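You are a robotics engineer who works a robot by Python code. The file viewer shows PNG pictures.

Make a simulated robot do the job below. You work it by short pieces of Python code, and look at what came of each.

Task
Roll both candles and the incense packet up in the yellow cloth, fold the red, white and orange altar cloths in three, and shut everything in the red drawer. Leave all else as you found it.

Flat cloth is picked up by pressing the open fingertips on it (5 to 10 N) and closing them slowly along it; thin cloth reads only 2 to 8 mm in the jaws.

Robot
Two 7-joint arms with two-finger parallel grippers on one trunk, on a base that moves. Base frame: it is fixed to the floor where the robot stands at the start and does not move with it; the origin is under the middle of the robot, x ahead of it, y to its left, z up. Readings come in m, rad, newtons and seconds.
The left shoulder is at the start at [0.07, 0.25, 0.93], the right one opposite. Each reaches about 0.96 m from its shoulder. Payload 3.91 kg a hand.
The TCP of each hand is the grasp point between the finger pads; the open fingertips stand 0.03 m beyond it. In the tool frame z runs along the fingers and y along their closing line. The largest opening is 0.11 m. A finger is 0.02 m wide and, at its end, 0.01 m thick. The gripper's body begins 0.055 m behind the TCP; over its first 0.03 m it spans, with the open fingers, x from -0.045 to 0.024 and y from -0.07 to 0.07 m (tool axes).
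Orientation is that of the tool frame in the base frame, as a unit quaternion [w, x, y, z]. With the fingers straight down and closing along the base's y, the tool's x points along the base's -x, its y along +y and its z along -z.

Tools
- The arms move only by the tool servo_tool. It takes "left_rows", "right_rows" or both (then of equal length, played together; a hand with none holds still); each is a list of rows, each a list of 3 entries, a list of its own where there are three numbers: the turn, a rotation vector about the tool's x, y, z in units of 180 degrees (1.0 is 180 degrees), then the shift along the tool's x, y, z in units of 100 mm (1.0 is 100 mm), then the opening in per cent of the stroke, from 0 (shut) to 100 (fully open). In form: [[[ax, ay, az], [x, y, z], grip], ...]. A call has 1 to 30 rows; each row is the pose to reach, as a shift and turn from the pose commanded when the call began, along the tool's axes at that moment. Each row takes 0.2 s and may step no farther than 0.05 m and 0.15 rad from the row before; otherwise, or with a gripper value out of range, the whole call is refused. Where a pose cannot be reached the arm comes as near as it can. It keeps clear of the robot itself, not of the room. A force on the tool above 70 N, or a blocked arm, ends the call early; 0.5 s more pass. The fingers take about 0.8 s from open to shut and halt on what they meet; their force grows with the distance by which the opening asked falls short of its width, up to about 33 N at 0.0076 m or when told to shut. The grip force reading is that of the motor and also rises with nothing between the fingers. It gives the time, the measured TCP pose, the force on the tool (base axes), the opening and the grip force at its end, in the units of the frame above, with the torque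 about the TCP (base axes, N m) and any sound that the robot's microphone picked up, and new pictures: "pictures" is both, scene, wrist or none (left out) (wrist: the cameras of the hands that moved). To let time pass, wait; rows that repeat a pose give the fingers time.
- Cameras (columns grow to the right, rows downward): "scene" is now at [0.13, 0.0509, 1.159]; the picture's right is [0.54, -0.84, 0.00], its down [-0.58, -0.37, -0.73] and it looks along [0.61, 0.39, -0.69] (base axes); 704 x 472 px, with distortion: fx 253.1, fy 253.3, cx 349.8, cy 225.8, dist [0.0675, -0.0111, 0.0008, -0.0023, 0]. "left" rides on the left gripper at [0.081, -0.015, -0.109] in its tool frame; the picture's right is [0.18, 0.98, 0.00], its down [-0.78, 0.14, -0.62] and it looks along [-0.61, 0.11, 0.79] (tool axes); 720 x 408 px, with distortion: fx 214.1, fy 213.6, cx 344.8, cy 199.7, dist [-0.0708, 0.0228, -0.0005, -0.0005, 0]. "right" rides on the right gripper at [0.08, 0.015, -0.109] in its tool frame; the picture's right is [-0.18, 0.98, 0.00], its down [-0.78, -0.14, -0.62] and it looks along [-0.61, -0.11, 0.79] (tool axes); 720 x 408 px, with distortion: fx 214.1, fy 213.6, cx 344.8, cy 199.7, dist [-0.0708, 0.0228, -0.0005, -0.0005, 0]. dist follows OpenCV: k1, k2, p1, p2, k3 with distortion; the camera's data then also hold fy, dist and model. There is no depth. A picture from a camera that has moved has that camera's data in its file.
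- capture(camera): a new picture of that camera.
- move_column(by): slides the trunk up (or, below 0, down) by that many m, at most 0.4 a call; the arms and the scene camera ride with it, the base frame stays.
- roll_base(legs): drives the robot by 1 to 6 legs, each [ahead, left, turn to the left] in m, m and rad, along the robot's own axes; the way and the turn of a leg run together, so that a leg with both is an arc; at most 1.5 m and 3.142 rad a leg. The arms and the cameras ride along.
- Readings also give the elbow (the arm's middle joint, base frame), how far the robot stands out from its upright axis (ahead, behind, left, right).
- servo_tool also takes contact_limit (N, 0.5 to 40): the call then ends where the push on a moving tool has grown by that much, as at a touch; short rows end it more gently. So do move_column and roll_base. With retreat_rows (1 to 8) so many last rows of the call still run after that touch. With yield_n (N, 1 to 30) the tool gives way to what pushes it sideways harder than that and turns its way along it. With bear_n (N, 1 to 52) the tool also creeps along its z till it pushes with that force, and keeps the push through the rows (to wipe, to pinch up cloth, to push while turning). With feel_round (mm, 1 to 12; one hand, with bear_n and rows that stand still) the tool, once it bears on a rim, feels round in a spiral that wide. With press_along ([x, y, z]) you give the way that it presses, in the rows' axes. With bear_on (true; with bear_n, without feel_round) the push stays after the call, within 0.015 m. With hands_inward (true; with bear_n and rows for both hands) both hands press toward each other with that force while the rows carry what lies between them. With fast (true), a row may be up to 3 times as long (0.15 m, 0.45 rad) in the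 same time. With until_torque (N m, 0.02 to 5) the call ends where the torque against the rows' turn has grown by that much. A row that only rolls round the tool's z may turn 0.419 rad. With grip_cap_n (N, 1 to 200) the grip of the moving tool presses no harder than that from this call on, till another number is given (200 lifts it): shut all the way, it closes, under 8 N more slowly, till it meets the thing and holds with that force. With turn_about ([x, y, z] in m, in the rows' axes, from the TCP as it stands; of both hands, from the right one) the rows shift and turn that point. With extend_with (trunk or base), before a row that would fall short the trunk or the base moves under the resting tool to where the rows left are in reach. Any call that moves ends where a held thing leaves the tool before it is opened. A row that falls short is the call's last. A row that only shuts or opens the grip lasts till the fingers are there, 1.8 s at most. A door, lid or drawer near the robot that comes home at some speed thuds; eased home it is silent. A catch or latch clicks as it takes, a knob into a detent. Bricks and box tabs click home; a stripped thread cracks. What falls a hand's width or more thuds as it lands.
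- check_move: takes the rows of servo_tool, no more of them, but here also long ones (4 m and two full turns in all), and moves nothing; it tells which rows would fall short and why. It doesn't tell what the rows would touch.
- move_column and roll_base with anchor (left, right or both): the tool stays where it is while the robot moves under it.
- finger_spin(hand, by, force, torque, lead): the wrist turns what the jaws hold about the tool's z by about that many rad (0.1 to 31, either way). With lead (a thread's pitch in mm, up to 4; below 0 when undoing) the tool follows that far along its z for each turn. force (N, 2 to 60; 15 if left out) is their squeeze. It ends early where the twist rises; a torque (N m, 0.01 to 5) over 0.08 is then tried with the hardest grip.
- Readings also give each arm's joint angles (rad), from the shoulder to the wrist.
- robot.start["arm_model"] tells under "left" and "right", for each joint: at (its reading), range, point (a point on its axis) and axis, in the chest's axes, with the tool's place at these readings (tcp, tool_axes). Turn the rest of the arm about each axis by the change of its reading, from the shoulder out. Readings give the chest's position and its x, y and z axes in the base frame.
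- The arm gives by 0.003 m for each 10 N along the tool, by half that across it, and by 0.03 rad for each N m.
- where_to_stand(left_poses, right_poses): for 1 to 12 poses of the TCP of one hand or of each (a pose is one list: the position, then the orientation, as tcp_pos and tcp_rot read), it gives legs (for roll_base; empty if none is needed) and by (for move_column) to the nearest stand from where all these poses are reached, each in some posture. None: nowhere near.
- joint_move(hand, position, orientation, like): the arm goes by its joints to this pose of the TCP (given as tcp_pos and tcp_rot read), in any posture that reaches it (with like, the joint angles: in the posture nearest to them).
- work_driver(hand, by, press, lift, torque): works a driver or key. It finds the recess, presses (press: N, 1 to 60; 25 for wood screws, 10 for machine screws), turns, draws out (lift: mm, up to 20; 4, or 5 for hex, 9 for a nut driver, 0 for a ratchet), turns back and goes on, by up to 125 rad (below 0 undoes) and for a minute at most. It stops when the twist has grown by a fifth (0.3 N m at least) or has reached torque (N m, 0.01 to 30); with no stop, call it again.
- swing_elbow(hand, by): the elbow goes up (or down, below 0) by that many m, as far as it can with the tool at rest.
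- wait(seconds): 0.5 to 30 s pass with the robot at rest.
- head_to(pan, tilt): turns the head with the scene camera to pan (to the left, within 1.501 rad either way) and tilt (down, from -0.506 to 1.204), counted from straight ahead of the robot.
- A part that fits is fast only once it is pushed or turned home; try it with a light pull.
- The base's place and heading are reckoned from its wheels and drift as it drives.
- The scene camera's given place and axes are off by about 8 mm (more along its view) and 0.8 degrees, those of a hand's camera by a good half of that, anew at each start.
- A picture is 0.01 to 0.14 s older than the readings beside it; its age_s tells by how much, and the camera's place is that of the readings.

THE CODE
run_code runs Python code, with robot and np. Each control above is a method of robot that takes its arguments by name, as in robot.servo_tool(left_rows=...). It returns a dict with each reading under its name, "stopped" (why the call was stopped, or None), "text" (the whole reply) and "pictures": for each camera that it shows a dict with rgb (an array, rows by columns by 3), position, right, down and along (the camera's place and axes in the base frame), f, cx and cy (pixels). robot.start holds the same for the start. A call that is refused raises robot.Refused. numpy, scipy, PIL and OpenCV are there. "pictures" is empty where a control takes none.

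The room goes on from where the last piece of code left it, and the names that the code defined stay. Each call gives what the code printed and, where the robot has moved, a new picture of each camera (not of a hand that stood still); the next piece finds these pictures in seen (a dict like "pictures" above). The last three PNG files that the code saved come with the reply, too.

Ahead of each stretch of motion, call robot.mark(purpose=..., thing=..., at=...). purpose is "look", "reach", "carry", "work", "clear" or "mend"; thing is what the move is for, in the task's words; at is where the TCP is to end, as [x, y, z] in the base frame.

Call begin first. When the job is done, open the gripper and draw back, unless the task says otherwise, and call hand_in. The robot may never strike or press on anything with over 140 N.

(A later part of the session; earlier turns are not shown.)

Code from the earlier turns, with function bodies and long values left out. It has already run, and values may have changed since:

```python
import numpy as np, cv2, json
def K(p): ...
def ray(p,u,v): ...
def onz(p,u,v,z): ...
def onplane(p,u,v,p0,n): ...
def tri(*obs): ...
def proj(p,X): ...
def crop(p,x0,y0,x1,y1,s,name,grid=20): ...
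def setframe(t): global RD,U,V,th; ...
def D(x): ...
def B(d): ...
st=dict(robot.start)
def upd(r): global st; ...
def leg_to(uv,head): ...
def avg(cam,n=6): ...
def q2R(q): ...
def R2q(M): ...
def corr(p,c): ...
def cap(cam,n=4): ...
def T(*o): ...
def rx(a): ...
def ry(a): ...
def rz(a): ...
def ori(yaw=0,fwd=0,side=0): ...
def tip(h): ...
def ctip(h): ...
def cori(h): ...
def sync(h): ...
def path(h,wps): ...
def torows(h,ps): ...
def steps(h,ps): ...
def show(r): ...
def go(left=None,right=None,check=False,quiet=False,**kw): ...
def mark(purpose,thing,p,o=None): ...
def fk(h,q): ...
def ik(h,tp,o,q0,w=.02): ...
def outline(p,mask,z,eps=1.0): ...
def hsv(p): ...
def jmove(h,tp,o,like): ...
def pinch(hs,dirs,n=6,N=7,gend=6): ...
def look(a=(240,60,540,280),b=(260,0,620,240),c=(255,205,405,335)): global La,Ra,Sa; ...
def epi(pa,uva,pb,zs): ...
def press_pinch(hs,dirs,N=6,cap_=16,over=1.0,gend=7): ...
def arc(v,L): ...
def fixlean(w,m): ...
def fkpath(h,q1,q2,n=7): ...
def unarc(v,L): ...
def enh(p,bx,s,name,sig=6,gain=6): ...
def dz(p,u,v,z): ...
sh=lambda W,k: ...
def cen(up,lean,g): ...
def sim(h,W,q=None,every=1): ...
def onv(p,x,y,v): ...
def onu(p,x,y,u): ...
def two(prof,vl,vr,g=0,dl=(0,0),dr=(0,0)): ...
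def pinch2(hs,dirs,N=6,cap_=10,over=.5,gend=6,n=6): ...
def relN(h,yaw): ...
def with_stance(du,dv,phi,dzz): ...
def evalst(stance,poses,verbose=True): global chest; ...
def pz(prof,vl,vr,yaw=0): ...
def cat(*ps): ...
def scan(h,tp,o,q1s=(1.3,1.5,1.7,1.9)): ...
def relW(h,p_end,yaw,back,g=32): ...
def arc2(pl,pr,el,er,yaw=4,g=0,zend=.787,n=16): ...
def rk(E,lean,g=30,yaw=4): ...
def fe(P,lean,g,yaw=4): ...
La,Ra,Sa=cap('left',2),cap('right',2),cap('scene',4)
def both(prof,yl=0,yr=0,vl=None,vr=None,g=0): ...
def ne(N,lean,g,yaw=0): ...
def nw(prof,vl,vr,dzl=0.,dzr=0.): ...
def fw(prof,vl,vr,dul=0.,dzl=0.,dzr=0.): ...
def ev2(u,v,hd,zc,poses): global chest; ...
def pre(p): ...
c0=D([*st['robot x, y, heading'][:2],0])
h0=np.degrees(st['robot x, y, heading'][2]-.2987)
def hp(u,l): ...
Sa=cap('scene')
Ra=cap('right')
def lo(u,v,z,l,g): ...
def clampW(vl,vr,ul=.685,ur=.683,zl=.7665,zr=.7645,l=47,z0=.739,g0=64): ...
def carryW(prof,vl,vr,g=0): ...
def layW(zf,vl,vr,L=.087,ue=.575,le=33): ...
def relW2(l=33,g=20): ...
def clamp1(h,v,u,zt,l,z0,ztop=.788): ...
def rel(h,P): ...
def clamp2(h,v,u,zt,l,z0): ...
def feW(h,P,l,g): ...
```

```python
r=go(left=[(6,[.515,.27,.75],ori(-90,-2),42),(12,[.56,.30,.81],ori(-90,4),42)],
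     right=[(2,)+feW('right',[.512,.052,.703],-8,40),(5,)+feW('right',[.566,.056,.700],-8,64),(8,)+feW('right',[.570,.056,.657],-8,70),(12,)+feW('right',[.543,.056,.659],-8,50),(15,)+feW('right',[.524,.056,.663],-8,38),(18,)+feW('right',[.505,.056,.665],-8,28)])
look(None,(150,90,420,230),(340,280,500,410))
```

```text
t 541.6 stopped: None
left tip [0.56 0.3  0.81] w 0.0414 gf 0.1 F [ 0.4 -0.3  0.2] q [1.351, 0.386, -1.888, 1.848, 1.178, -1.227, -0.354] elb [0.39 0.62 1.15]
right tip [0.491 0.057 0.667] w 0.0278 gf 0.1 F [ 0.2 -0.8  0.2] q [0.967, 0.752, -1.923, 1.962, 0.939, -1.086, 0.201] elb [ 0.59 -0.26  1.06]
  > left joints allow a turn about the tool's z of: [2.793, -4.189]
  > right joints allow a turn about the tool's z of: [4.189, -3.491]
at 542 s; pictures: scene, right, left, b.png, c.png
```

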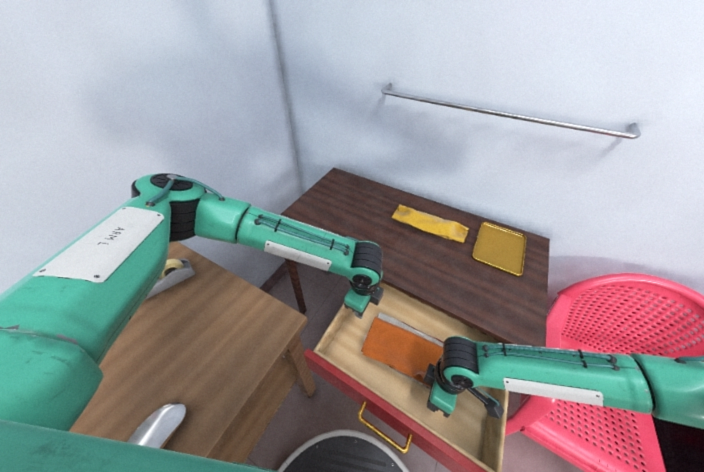

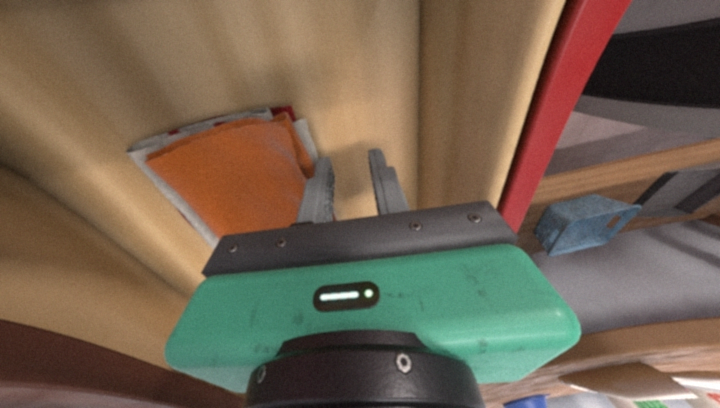

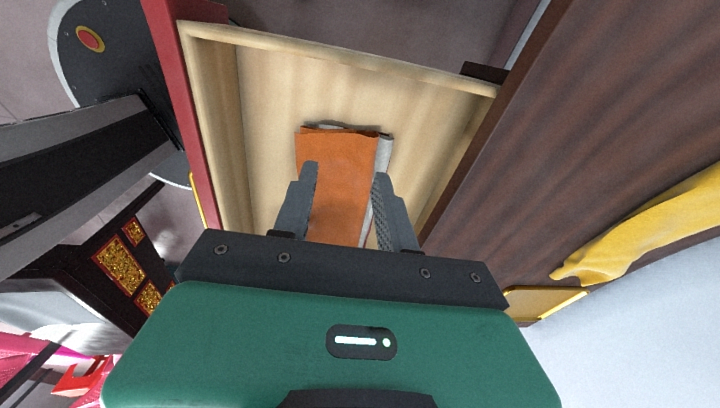

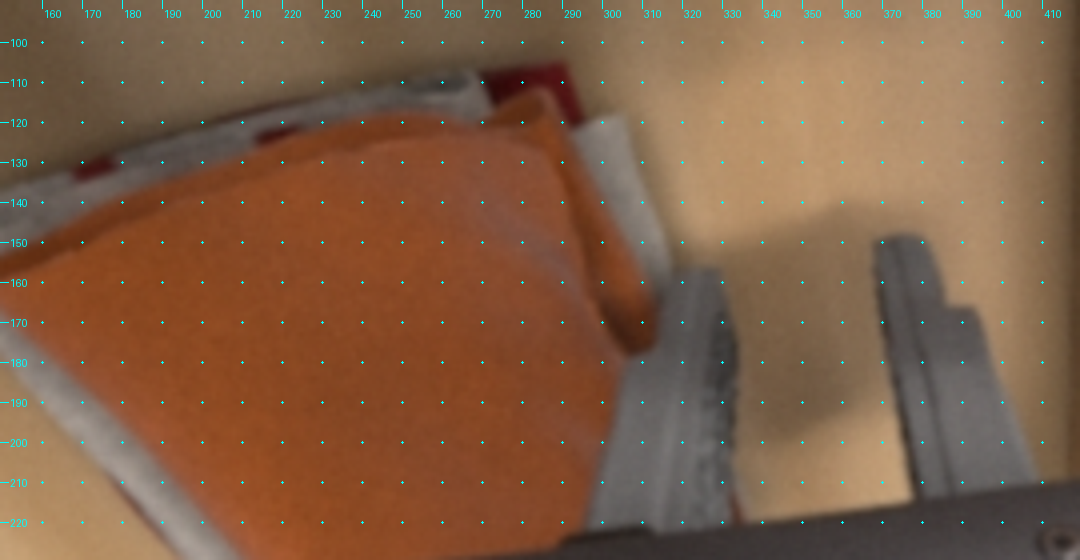

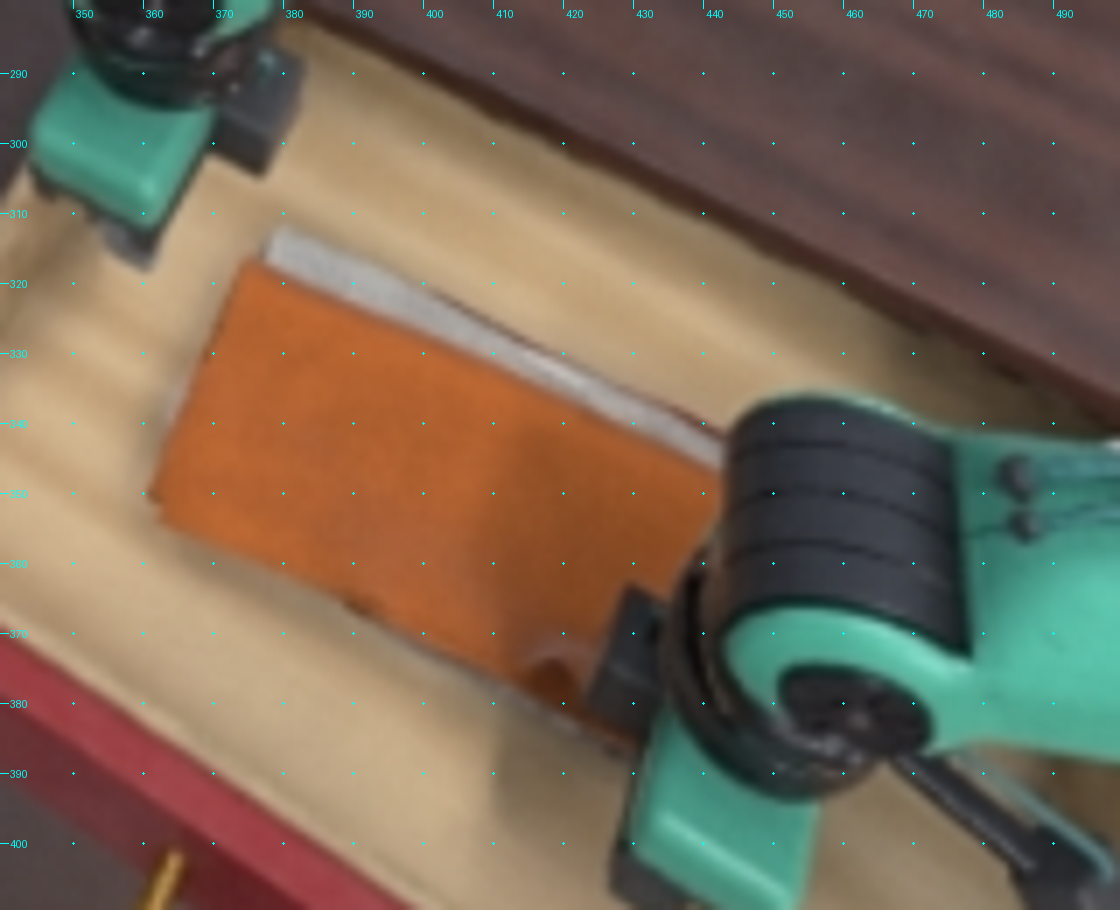

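```python
print(c0,h0,st['chest position'])
P=pz([(1.02,.768,0),(1.0,.88,0),(.85,.86,0)],.368,.143)
for u,v,hd,zc in ((.31,.11,0,1.2),(.31,.11,8,1.2),(.31,.11,8,1.241),(.33,.11,8,1.241),(.33,.11,12,1.241),(.34,.11,20,1.241),(.29,.12,5,1.2)):
    print(u,v,hd,zc);ev2(u,v,hd,zc,P)
Q=pz([(.56,.80,0),(.50,.72,0),(.50,.66,0)],.2575,.0325)
for u,v,hd,zc in ((.116,.11,8,1.241),(.116,.11,8,1.2),(.116,.11,20,1.241),(.15,.11,8,1.241)):
    print('place',u,v,hd,zc);ev2(u,v,hd,zc,Q)
crop(Sa,380,190,490,260,10,'c.png',10)
print([dz(Sa,*p,.77) for p in((399,205),(392,217),(468,229),(464,242))])
```

```text
[0.116 0.107 0.   ] 20.1853031224589 [0.0838, 0.1396, 1.2408]
0.31 0.11 0 1.2
   l (1.2 0.5 1.1 -1.4|1.06) (1.3 0.6 1.4 -1.6|1.11) (1.3 0.9 1.9 -1.5|1.12)
   r (1.2 -0.0 0.8 -1.4|1.05) (1.3 0.1 1.0 -1.6|1.09) (1.2 0.2 1.6 -1.6|1.07)
0.31 0.11 8 1.2
   l (1.2 0.3 0.9 -1.4|1.06) (1.3 0.4 1.2 -1.6|1.10) (1.3 0.7 1.8 -1.5|1.11)
   r (1.2 0.2 1.0 -1.4|1.05) (1.3 0.3 1.2 -1.6|1.09) (1.2 0.4 1.7 -1.6|1.08)
0.31 0.11 8 1.241
   l (1.1 0.3 0.8 -1.3|1.08) (1.3 0.4 1.2 -1.5|1.13) (1.2 0.7 1.7 -1.4|1.13)
   r (1.1 0.2 0.9 -1.4|1.07) (1.2 0.3 1.2 -1.5|1.12) (1.2 0.4 1.7 -1.5|1.10)
0.33 0.11 8 1.241
   l (1.1 0.3 1.0 -1.3|1.08) (1.2 0.5 1.2 -1.5|1.13) (1.2 0.7 1.8 -1.4|1.14)
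   r (1.1 0.2 1.0 -1.4|1.07) (1.2 0.3 1.3 -1.6|1.11) (1.2 0.4 1.8 -1.5|1.10)
0.33 0.11 12 1.241
   l (1.1 0.2 0.9 -1.3|1.08) (1.3 0.3 1.2 -1.5|1.13) (1.2 0.6 1.7 -1.5|1.13)
   r (1.1 0.3 1.1 -1.4|1.07) (1.2 0.4 1.4 -1.5|1.12) (1.2 0.5 1.8 -1.5|1.10)
0.34 0.11 20 1.241
   l (1.1 -0.0 0.7 -1.3|1.08) (1.3 0.1 1.0 -1.5|1.12) (1.2 0.5 1.7 -1.5|1.12)
   r (1.1 0.6 1.3 -1.3|1.08) (1.2 0.6 1.5 -1.5|1.13) (1.2 0.7 2.0 -1.5|1.12)
0.29 0.12 5 1.2
   l (1.2 0.3 0.9 -1.4|1.06) (1.3 0.4 1.2 -1.6|1.11) (1.3 0.7 1.8 -1.5|1.11)
   r (1.2 0.1 0.8 -1.4|1.05) (1.3 0.2 1.1 -1.6|1.10) (1.2 0.4 1.7 -1.6|1.08)
place 0.116 0.11 8 1.241
   l (1.1 0.5 1.9 -1.4|1.09) (1.0 0.6 1.9 -1.3|1.05) (0.9 0.5 1.8 -1.2|1.03)
   r (1.1 0.7 2.1 -1.4|1.09) (1.0 0.7 2.0 -1.3|1.05) (0.9 0.6 1.9 -1.2|1.02)
place 0.116 0.11 8 1.2
   l (1.2 0.6 2.0 -1.5|1.07) (1.1 0.6 2.0 -1.4|1.03) (1.0 0.5 1.9 -1.3|1.00)
   r (1.2 0.7 2.1 -1.5|1.07) (1.0 0.7 2.1 -1.4|1.02) (0.9 0.7 2.0 -1.3|1.00)
place 0.116 0.11 20 1.241
   l (1.1 0.3 1.8 -1.5|1.07) (1.0 0.3 1.8 -1.3|1.04) (0.9 0.3 1.7 -1.2|1.01)
   r (1.1 1.0 2.2 -1.3|1.12) (0.9 0.9 2.2 -1.2|1.07) (0.8 0.8 2.0 -1.2|1.04)
place 0.15 0.11 8 1.241
   l (1.1 0.6 2.0 -1.4|1.09) (1.0 0.6 2.0 -1.3|1.05) (0.9 0.5 1.9 -1.2|1.02)
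   r (1.1 0.7 2.1 -1.4|1.09) (0.9 0.7 2.1 -1.3|1.04) (0.8 0.6 2.0 -1.2|1.01)
[array([1.046, 0.386, 0.77 ]), array([0.966, 0.383, 0.77 ]), array([1.048, 0.112, 0.77 ]), array([0.975, 0.11 , 0.77 ])]
at 542 s; pictures: c.png
```

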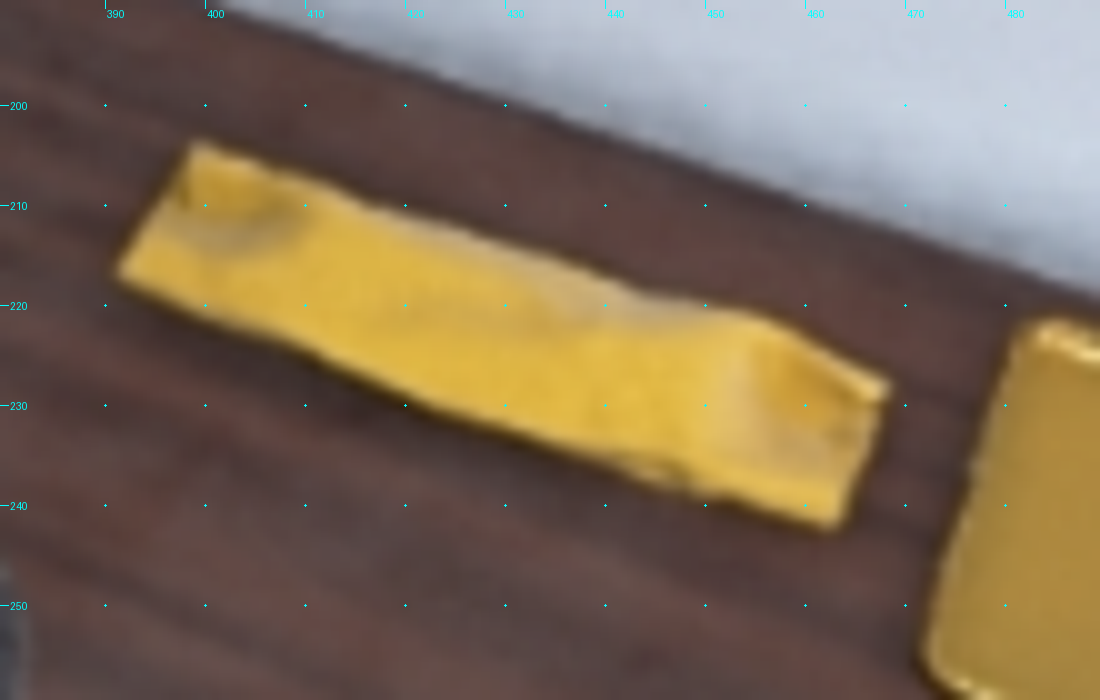

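```python
print('table leg',dz(Sa,310,392,0),'chair leg',[dz(Sa,*p,0) for p in((500,440),)])
mark('reach','yellow roll',[1.02,.368,.768],ori(-90,0))
W=dict(left=[(10,[.56,.40,.85],rz(10)@ori(-90,0),42)],right=[(3,[.492,.06,.73],ori(90,-5),34),(10,[.59,.18,.85],rz(10)@ori(90,0),42)])
go(**W,check=True)
for h in W: sim(h,W[h],every=5)
print(leg_to((.33,.11),0.2987+np.radians(10)))
```

```text
table leg [0.425 0.478 0.   ] chair leg [array([ 0.702, -0.333,  0.   ])]
left steps 0.016 0.019
right steps 0.038 0.028
every row is in reach
l 5 [0.56 0.35 0.83] [ 1.386  0.494 -1.866  1.86   1.26  -1.24  -0.392] 0.0 elb [0.371 0.649 1.17 ] wr [0.552 0.35  1.05 ]
l 10 [0.56 0.4  0.85] [ 1.423  0.594 -1.847  1.857  1.343 -1.263 -0.434] 0.0 elb [0.343 0.677 1.186] wr [0.56 0.4  1.07]
r 5 [0.512 0.086 0.773] [ 1.133  0.757 -1.853  2.148  1.025 -1.275  0.241] 0.0 elb [ 0.617 -0.254  1.106] wr [0.526 0.086 0.993]
r 10 [0.59 0.18 0.85] [ 1.307  0.574 -1.737  1.969  1.24  -1.381  0.054] 0.0 elb [ 0.654 -0.177  1.146] wr [0.59 0.18 1.07]
[0.20747150412261636, -0.05239812817114572, -0.17776707480056708]
at 542 s; pictures: scene
```

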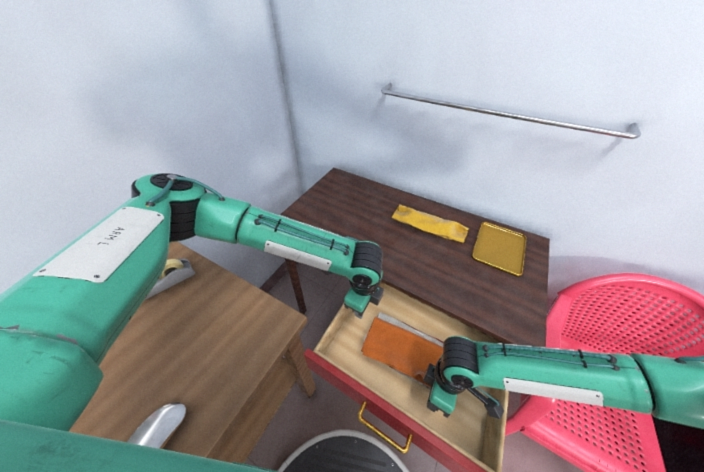

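```python
r=go(**W)
look(None,None,(340,290,490,410))
```

```text
t 544.8 stopped: None
left tip [0.56  0.399 0.849] w 0.0414 gf 0.1 F [ 0.5 -0.1  0.5] q [1.428, 0.593, -1.85, 1.868, 1.34, -1.262, -0.422] elb [0.34 0.68 1.19]
right tip [0.59  0.18  0.849] w 0.0407 gf 0.1 F [-0.  -0.7  0.2] q [1.309, 0.579, -1.74, 1.977, 1.237, -1.377, 0.058] elb [ 0.65 -0.18  1.15]
  > left joints allow a turn about the tool's z of: [2.618, -3.491]
  > right joints allow a turn about the tool's z of: [3.316, -3.142]
at 545 s; pictures: scene, right, left, c.png
```

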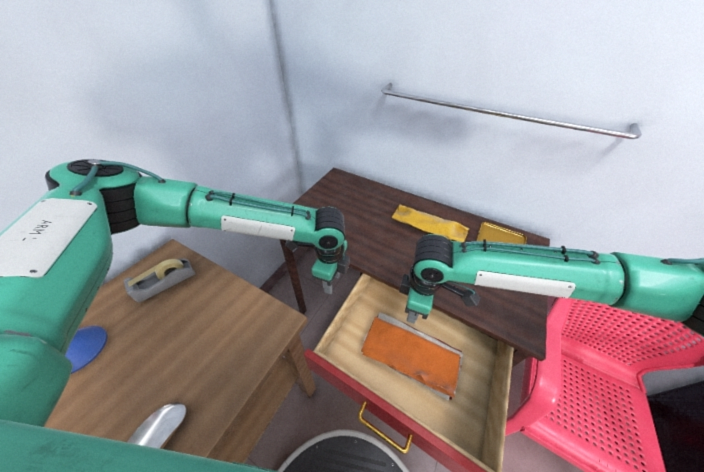

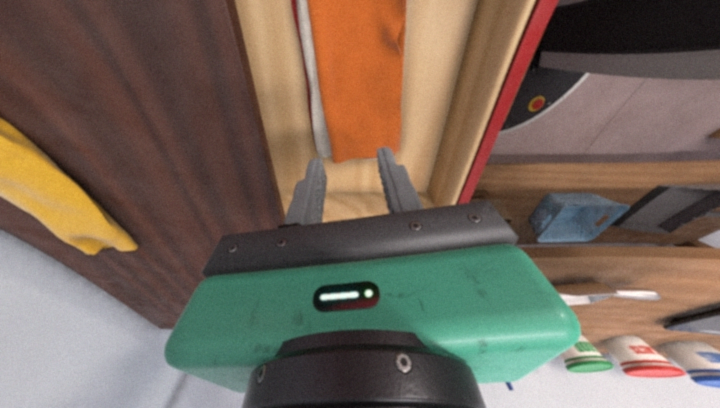

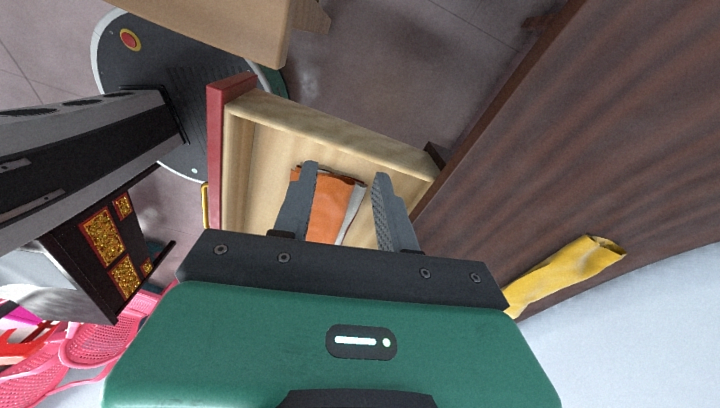

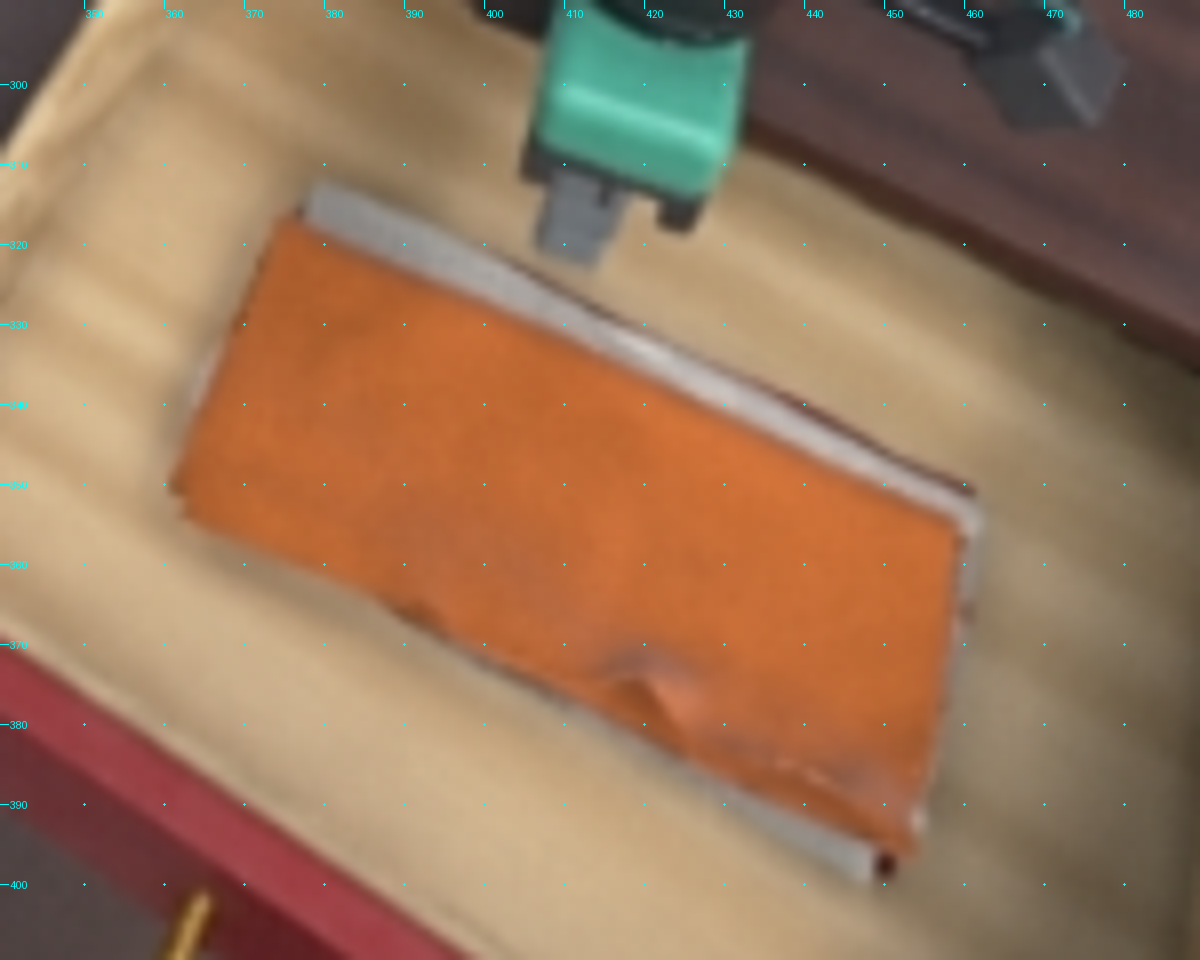

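```python
r=upd(robot.roll_base(legs=[leg_to((.33,.11),0.2987+np.radians(10))]))
sync('left');sync('right');show(r)
print(st['robot x, y, heading'],D(list(st['robot x, y, heading'][:2])+[0]),st['chest position'])
look(None,None,None)
crop(Sa,380,200,580,340,6,'c.png',10)
```

```text
t 546.5 stopped: None
left tip [0.825 0.318 0.849] w 0.0414 gf 0.0 F [ 1.  -0.2  0.2] q [1.429, 0.595, -1.85, 1.873, 1.339, -1.264, -0.419] elb [0.66 0.63 1.19]
right tip [0.815 0.095 0.848] w 0.0407 gf 0.0 F [ 0.6 -0.6  0.2] q [1.309, 0.583, -1.74, 1.984, 1.236, -1.379, 0.065] elb [ 0.81 -0.27  1.15]
[0.287, 0.2027, 0.47] [0.334 0.109 0.   ] [0.2963, 0.2077, 1.2412]
at 547 s; pictures: scene, right, left, c.png
```

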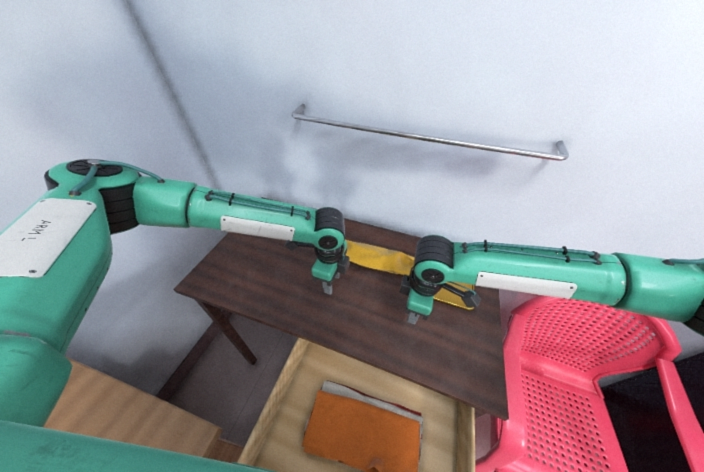

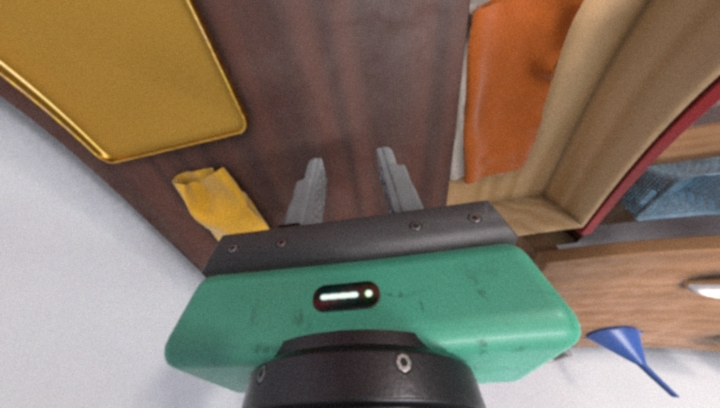

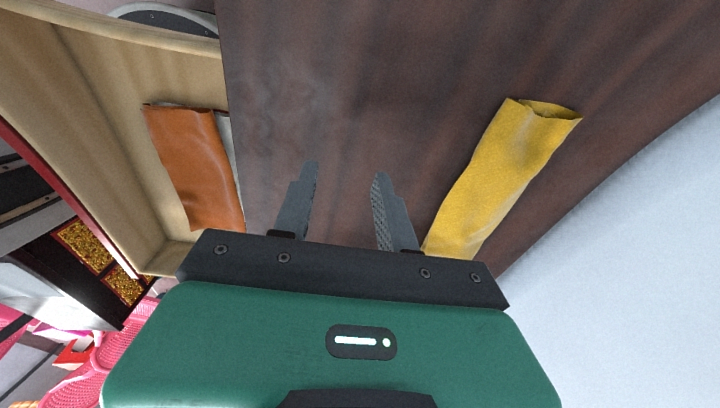

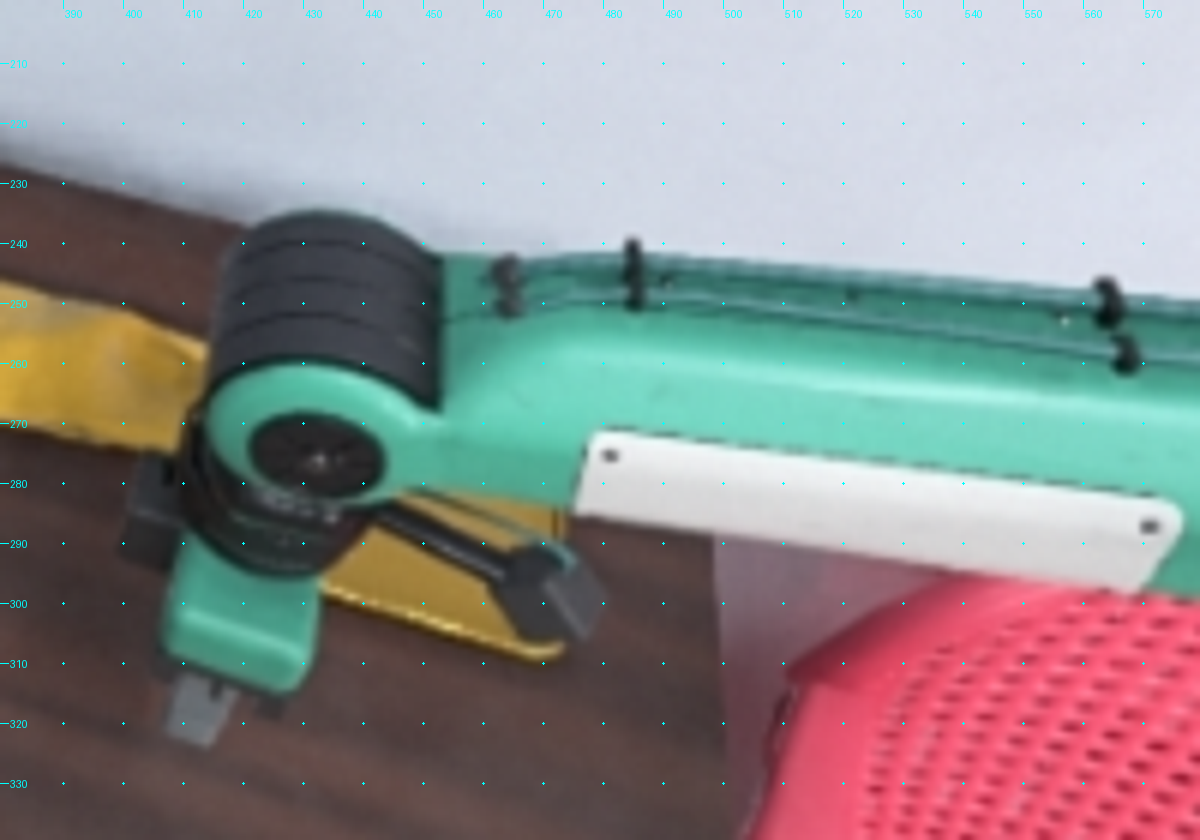

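```python
crop(La,480,80,600,190,9,'a.png',10)
crop(Ra,160,150,280,245,9,'b.png',10)
print('L',[dz(La,*p,.767) for p in((506,98),(582,118))],'R',[dz(Ra,*p,.767) for p in((174,181),(222,167))])
print('edge',dz(La,224,80,.76),dz(La,240,200,.76),dz(Ra,466,50,.76),dz(Ra,449,190,.76))
print('tray',dz(Ra,246,130,.77),dz(Ra,108,161,.77))
La0,Ra0=La,Ra
```

```text
L [array([0.975, 0.384, 0.767]), array([1.066, 0.382, 0.767])] R [array([1.054, 0.122, 0.767]), array([0.978, 0.116, 0.767])]
edge [0.703 0.351 0.76 ] [0.701 0.202 0.76 ] [0.693 0.049 0.76 ] [0.694 0.214 0.76 ]
tray [0.924 0.078 0.77 ] [1.113 0.077 0.77 ]
at 547 s; pictures: a.png, b.png
```

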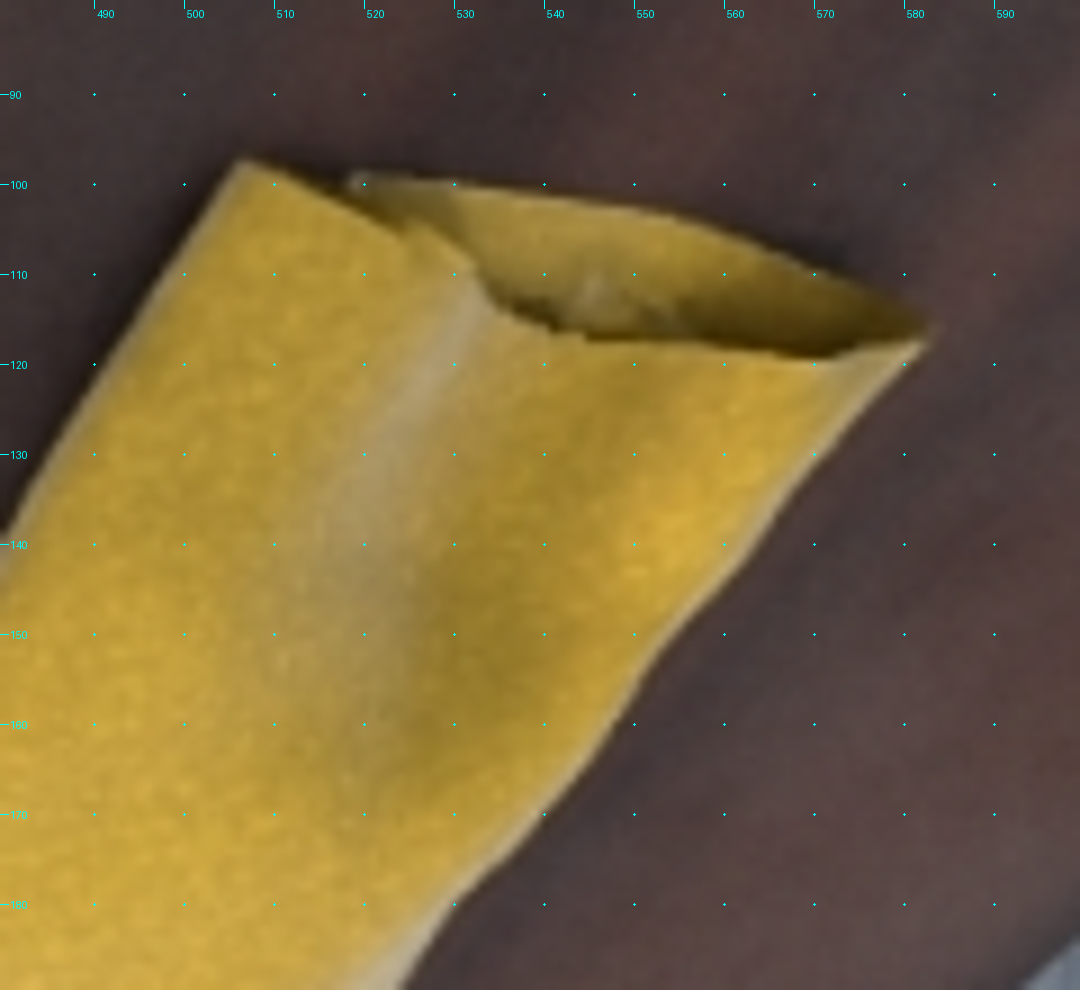

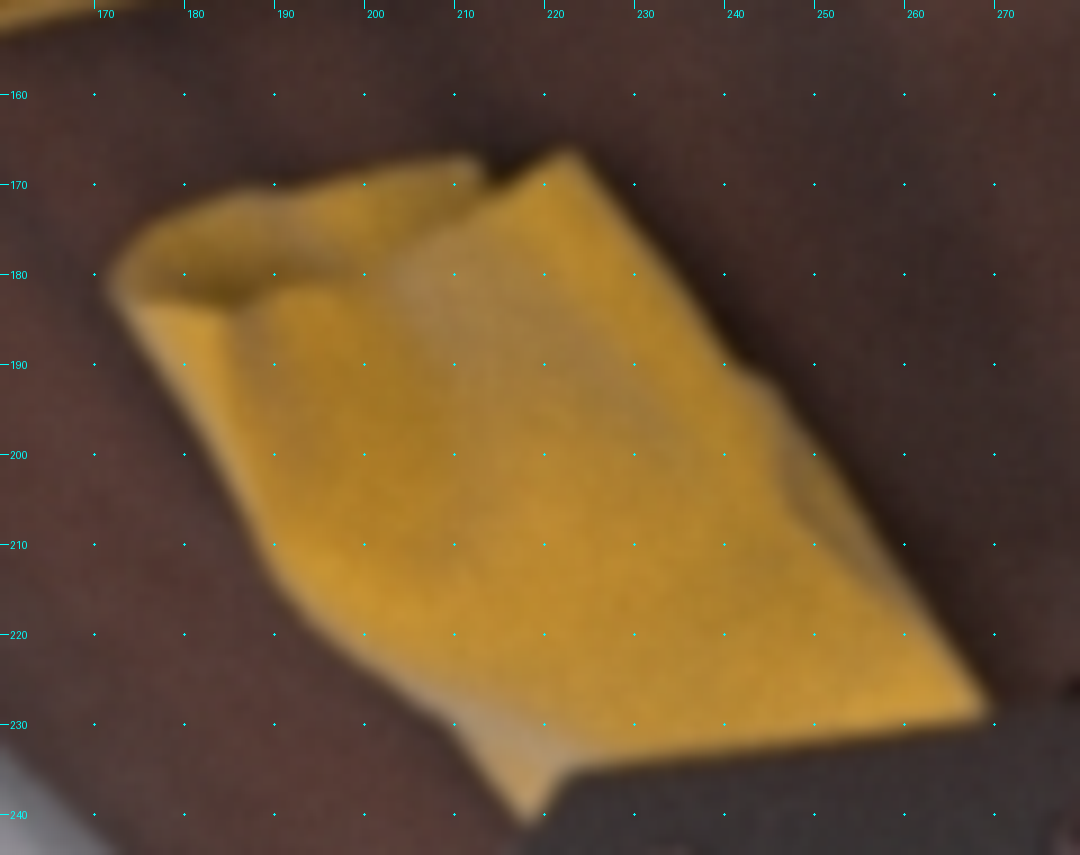

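```python
W=dict(left=[(7,[.99,.36,.84],ori(-90,2),42),(11,[1.033,.365,.808],ori(-90,0),42)],right=[(7,[.985,.138,.84],ori(90,2),42),(11,[1.028,.143,.808],ori(90,0),42)])
go(**W,check=True)
r=go(**W)
look((250,100,430,240),(270,80,450,230),None)
```

```text
left steps 0.033 0.009
right steps 0.034 0.009
every row is in reach
t 549.6 stopped: None
left tip [1.032 0.366 0.809] w 0.0414 gf 0.0 F [ 0.5 -0.1  0.3] q [1.347, 0.298, -1.754, 0.993, 1.517, -1.239, -1.018] elb [0.72 0.53 1.15]
right tip [1.026 0.144 0.809] w 0.0407 gf 0.1 F [-0.  -0.7  0.6] q [1.292, 0.304, -1.662, 1.159, 1.386, -1.302, -0.51] elb [ 0.83 -0.16  1.13]
  > left joints allow a turn about the tool's z of: [1.92, -4.014]
  > right joints allow a turn about the tool's z of: [3.491, -2.443]
at 550 s; pictures: scene, right, left, a.png, b.png
```

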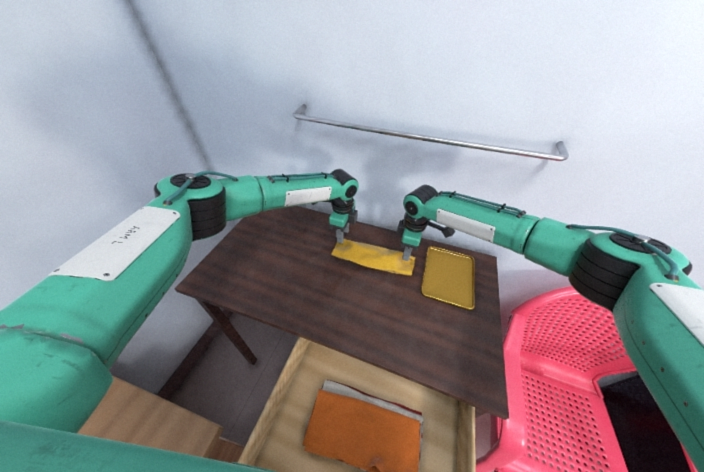

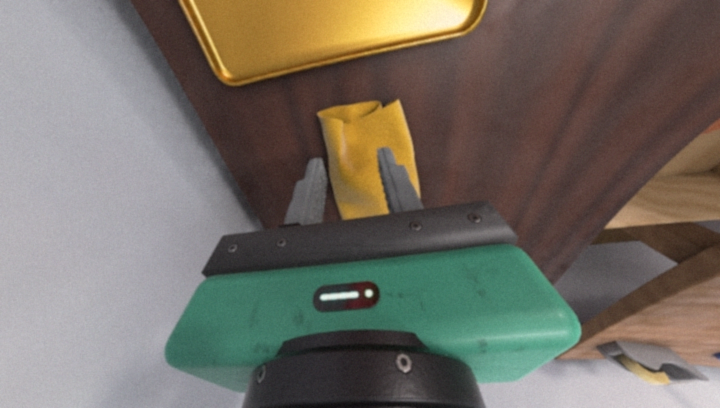

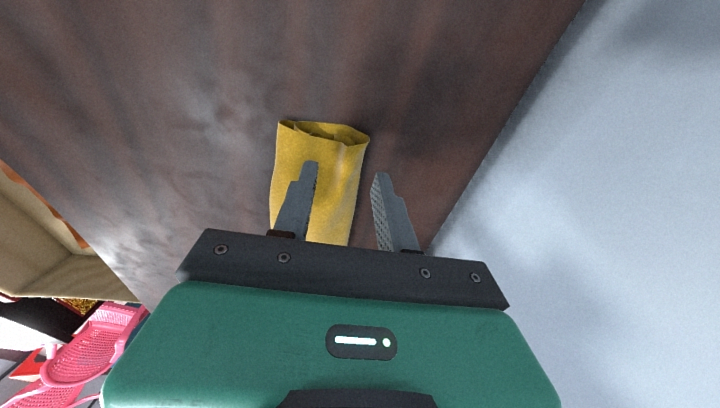

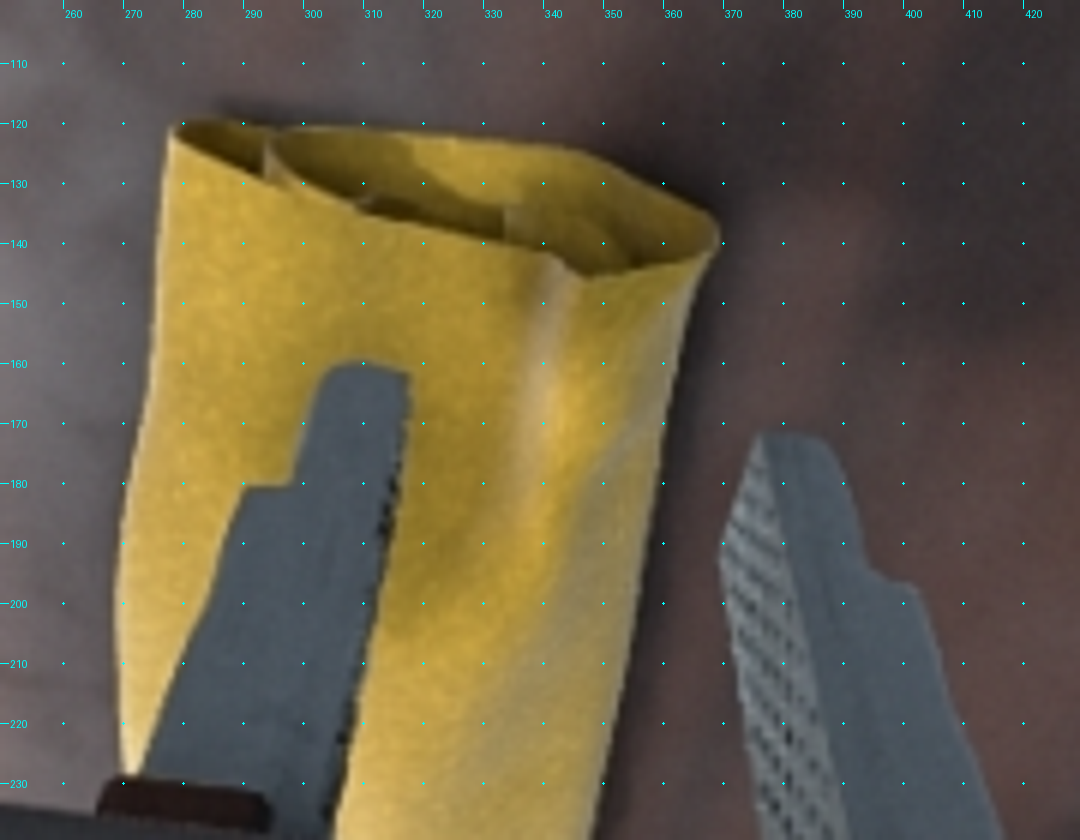

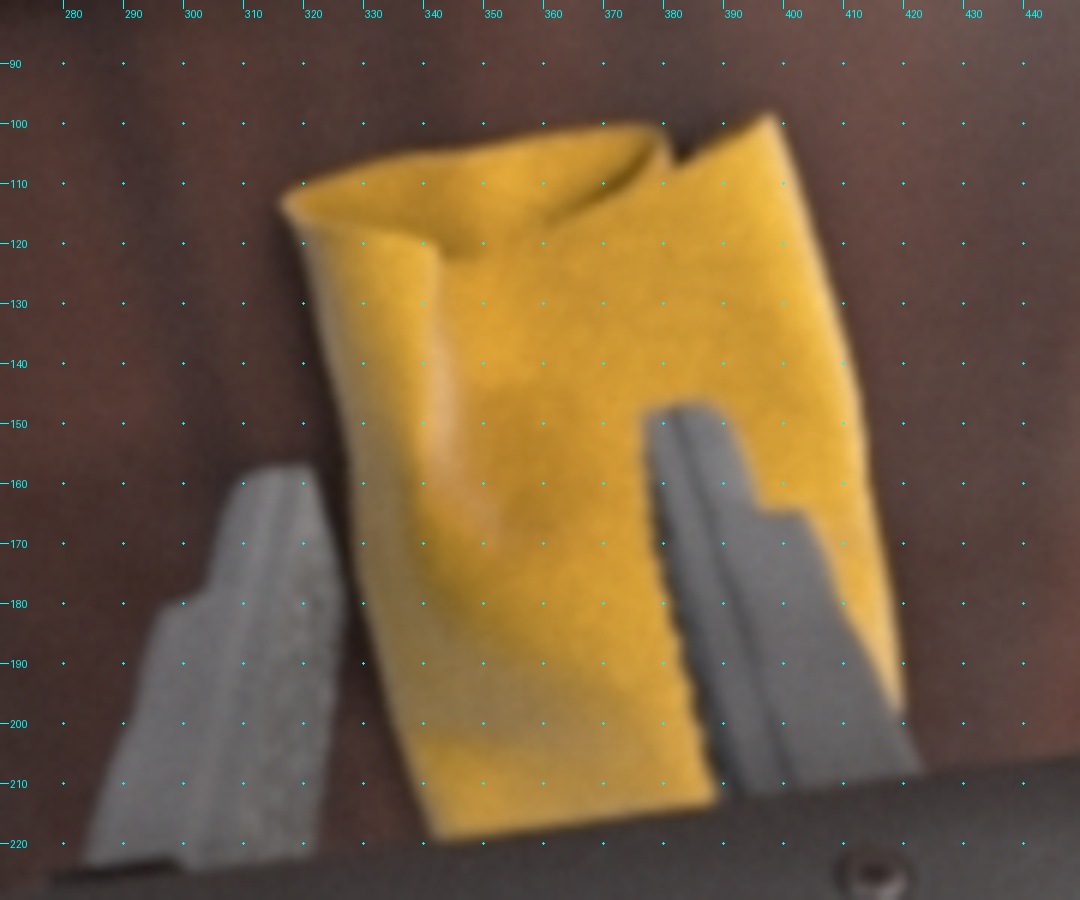

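```python
print('L far',T((La0,582,117),(La,369,138)),'near',T((La0,506,97.5),(La,278,121)))
print('R far',T((Ra0,172,181),(Ra,316.5,113)),'near',T((Ra0,222.5,166.5),(Ra,398,98.5)))
for z in (.77,.778): print(z,[dz(La,*p,z) for p in((369,138),(362,160),(358,190),(353,215))],[dz(Ra,*p,z) for p in((317,113),(324,135),(328,160),(333,195))])
print(dz(La,310,175,.785),dz(Ra,365,185,.785))
```

```text
L far (array([1.05 , 0.385, 0.779]), [0.0015, 0.0015]) near (array([0.974, 0.384, 0.768]), [0.0003, 0.0003])
R far (array([1.047, 0.116, 0.776]), [0.0014, 0.0014]) near (array([0.978, 0.117, 0.765]), [0.0007, 0.0007])
0.77 [array([1.052, 0.383, 0.77 ]), array([1.05 , 0.361, 0.77 ]), array([1.054, 0.328, 0.77 ]), array([1.056, 0.294, 0.77 ])] [array([1.048, 0.116, 0.77 ]), array([1.046, 0.136, 0.77 ]), array([1.049, 0.162, 0.77 ]), array([1.053, 0.205, 0.77 ])]
0.778 [array([1.05 , 0.386, 0.778]), array([1.049, 0.365, 0.778]), array([1.052, 0.333, 0.778]), array([1.054, 0.301, 0.778])] [array([1.046, 0.114, 0.778]), array([1.045, 0.133, 0.778]), array([1.047, 0.158, 0.778]), array([1.052, 0.199, 0.778])]
[1.006 0.346 0.785] [1.017 0.187 0.785]
at 550 s; pictures: none, as the robot has not moved
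```

```python
print(dz(La,376,172,.809),dz(Ra,321,157,.809))
W=dict(left=[(2,[1.037,.366,.795],ori(-90,0),42),(6,[1.037,.366,.769],ori(-90,0),42)],right=[(2,[1.033,.141,.795],ori(90,0),42),(6,[1.033,.141,.769],ori(90,0),42)])
r=go(**W)
look((250,110,430,240),(270,90,450,230),None)
```

```text
[1.056 0.373 0.809] [1.046 0.139 0.809]
t 551.2 stopped: None
left tip [1.036 0.367 0.771] w 0.0414 gf 0.1 F [0.7 0.1 0.4] q [1.295, 0.251, -1.773, 0.887, 1.522, -1.187, -1.07] elb [0.72 0.51 1.13]
right tip [1.032 0.142 0.77 ] w 0.0407 gf 0.1 F [-0.1 -0.9  0.1] q [1.236, 0.271, -1.663, 1.065, 1.363, -1.253, -0.559] elb [ 0.82 -0.15  1.11]
  > left joints allow a turn about the tool's z of: [1.92, -4.014]
  > right joints allow a turn about the tool's z of: [3.665, -2.443]
at 551 s; pictures: scene, right, left, a.png, b.png
```

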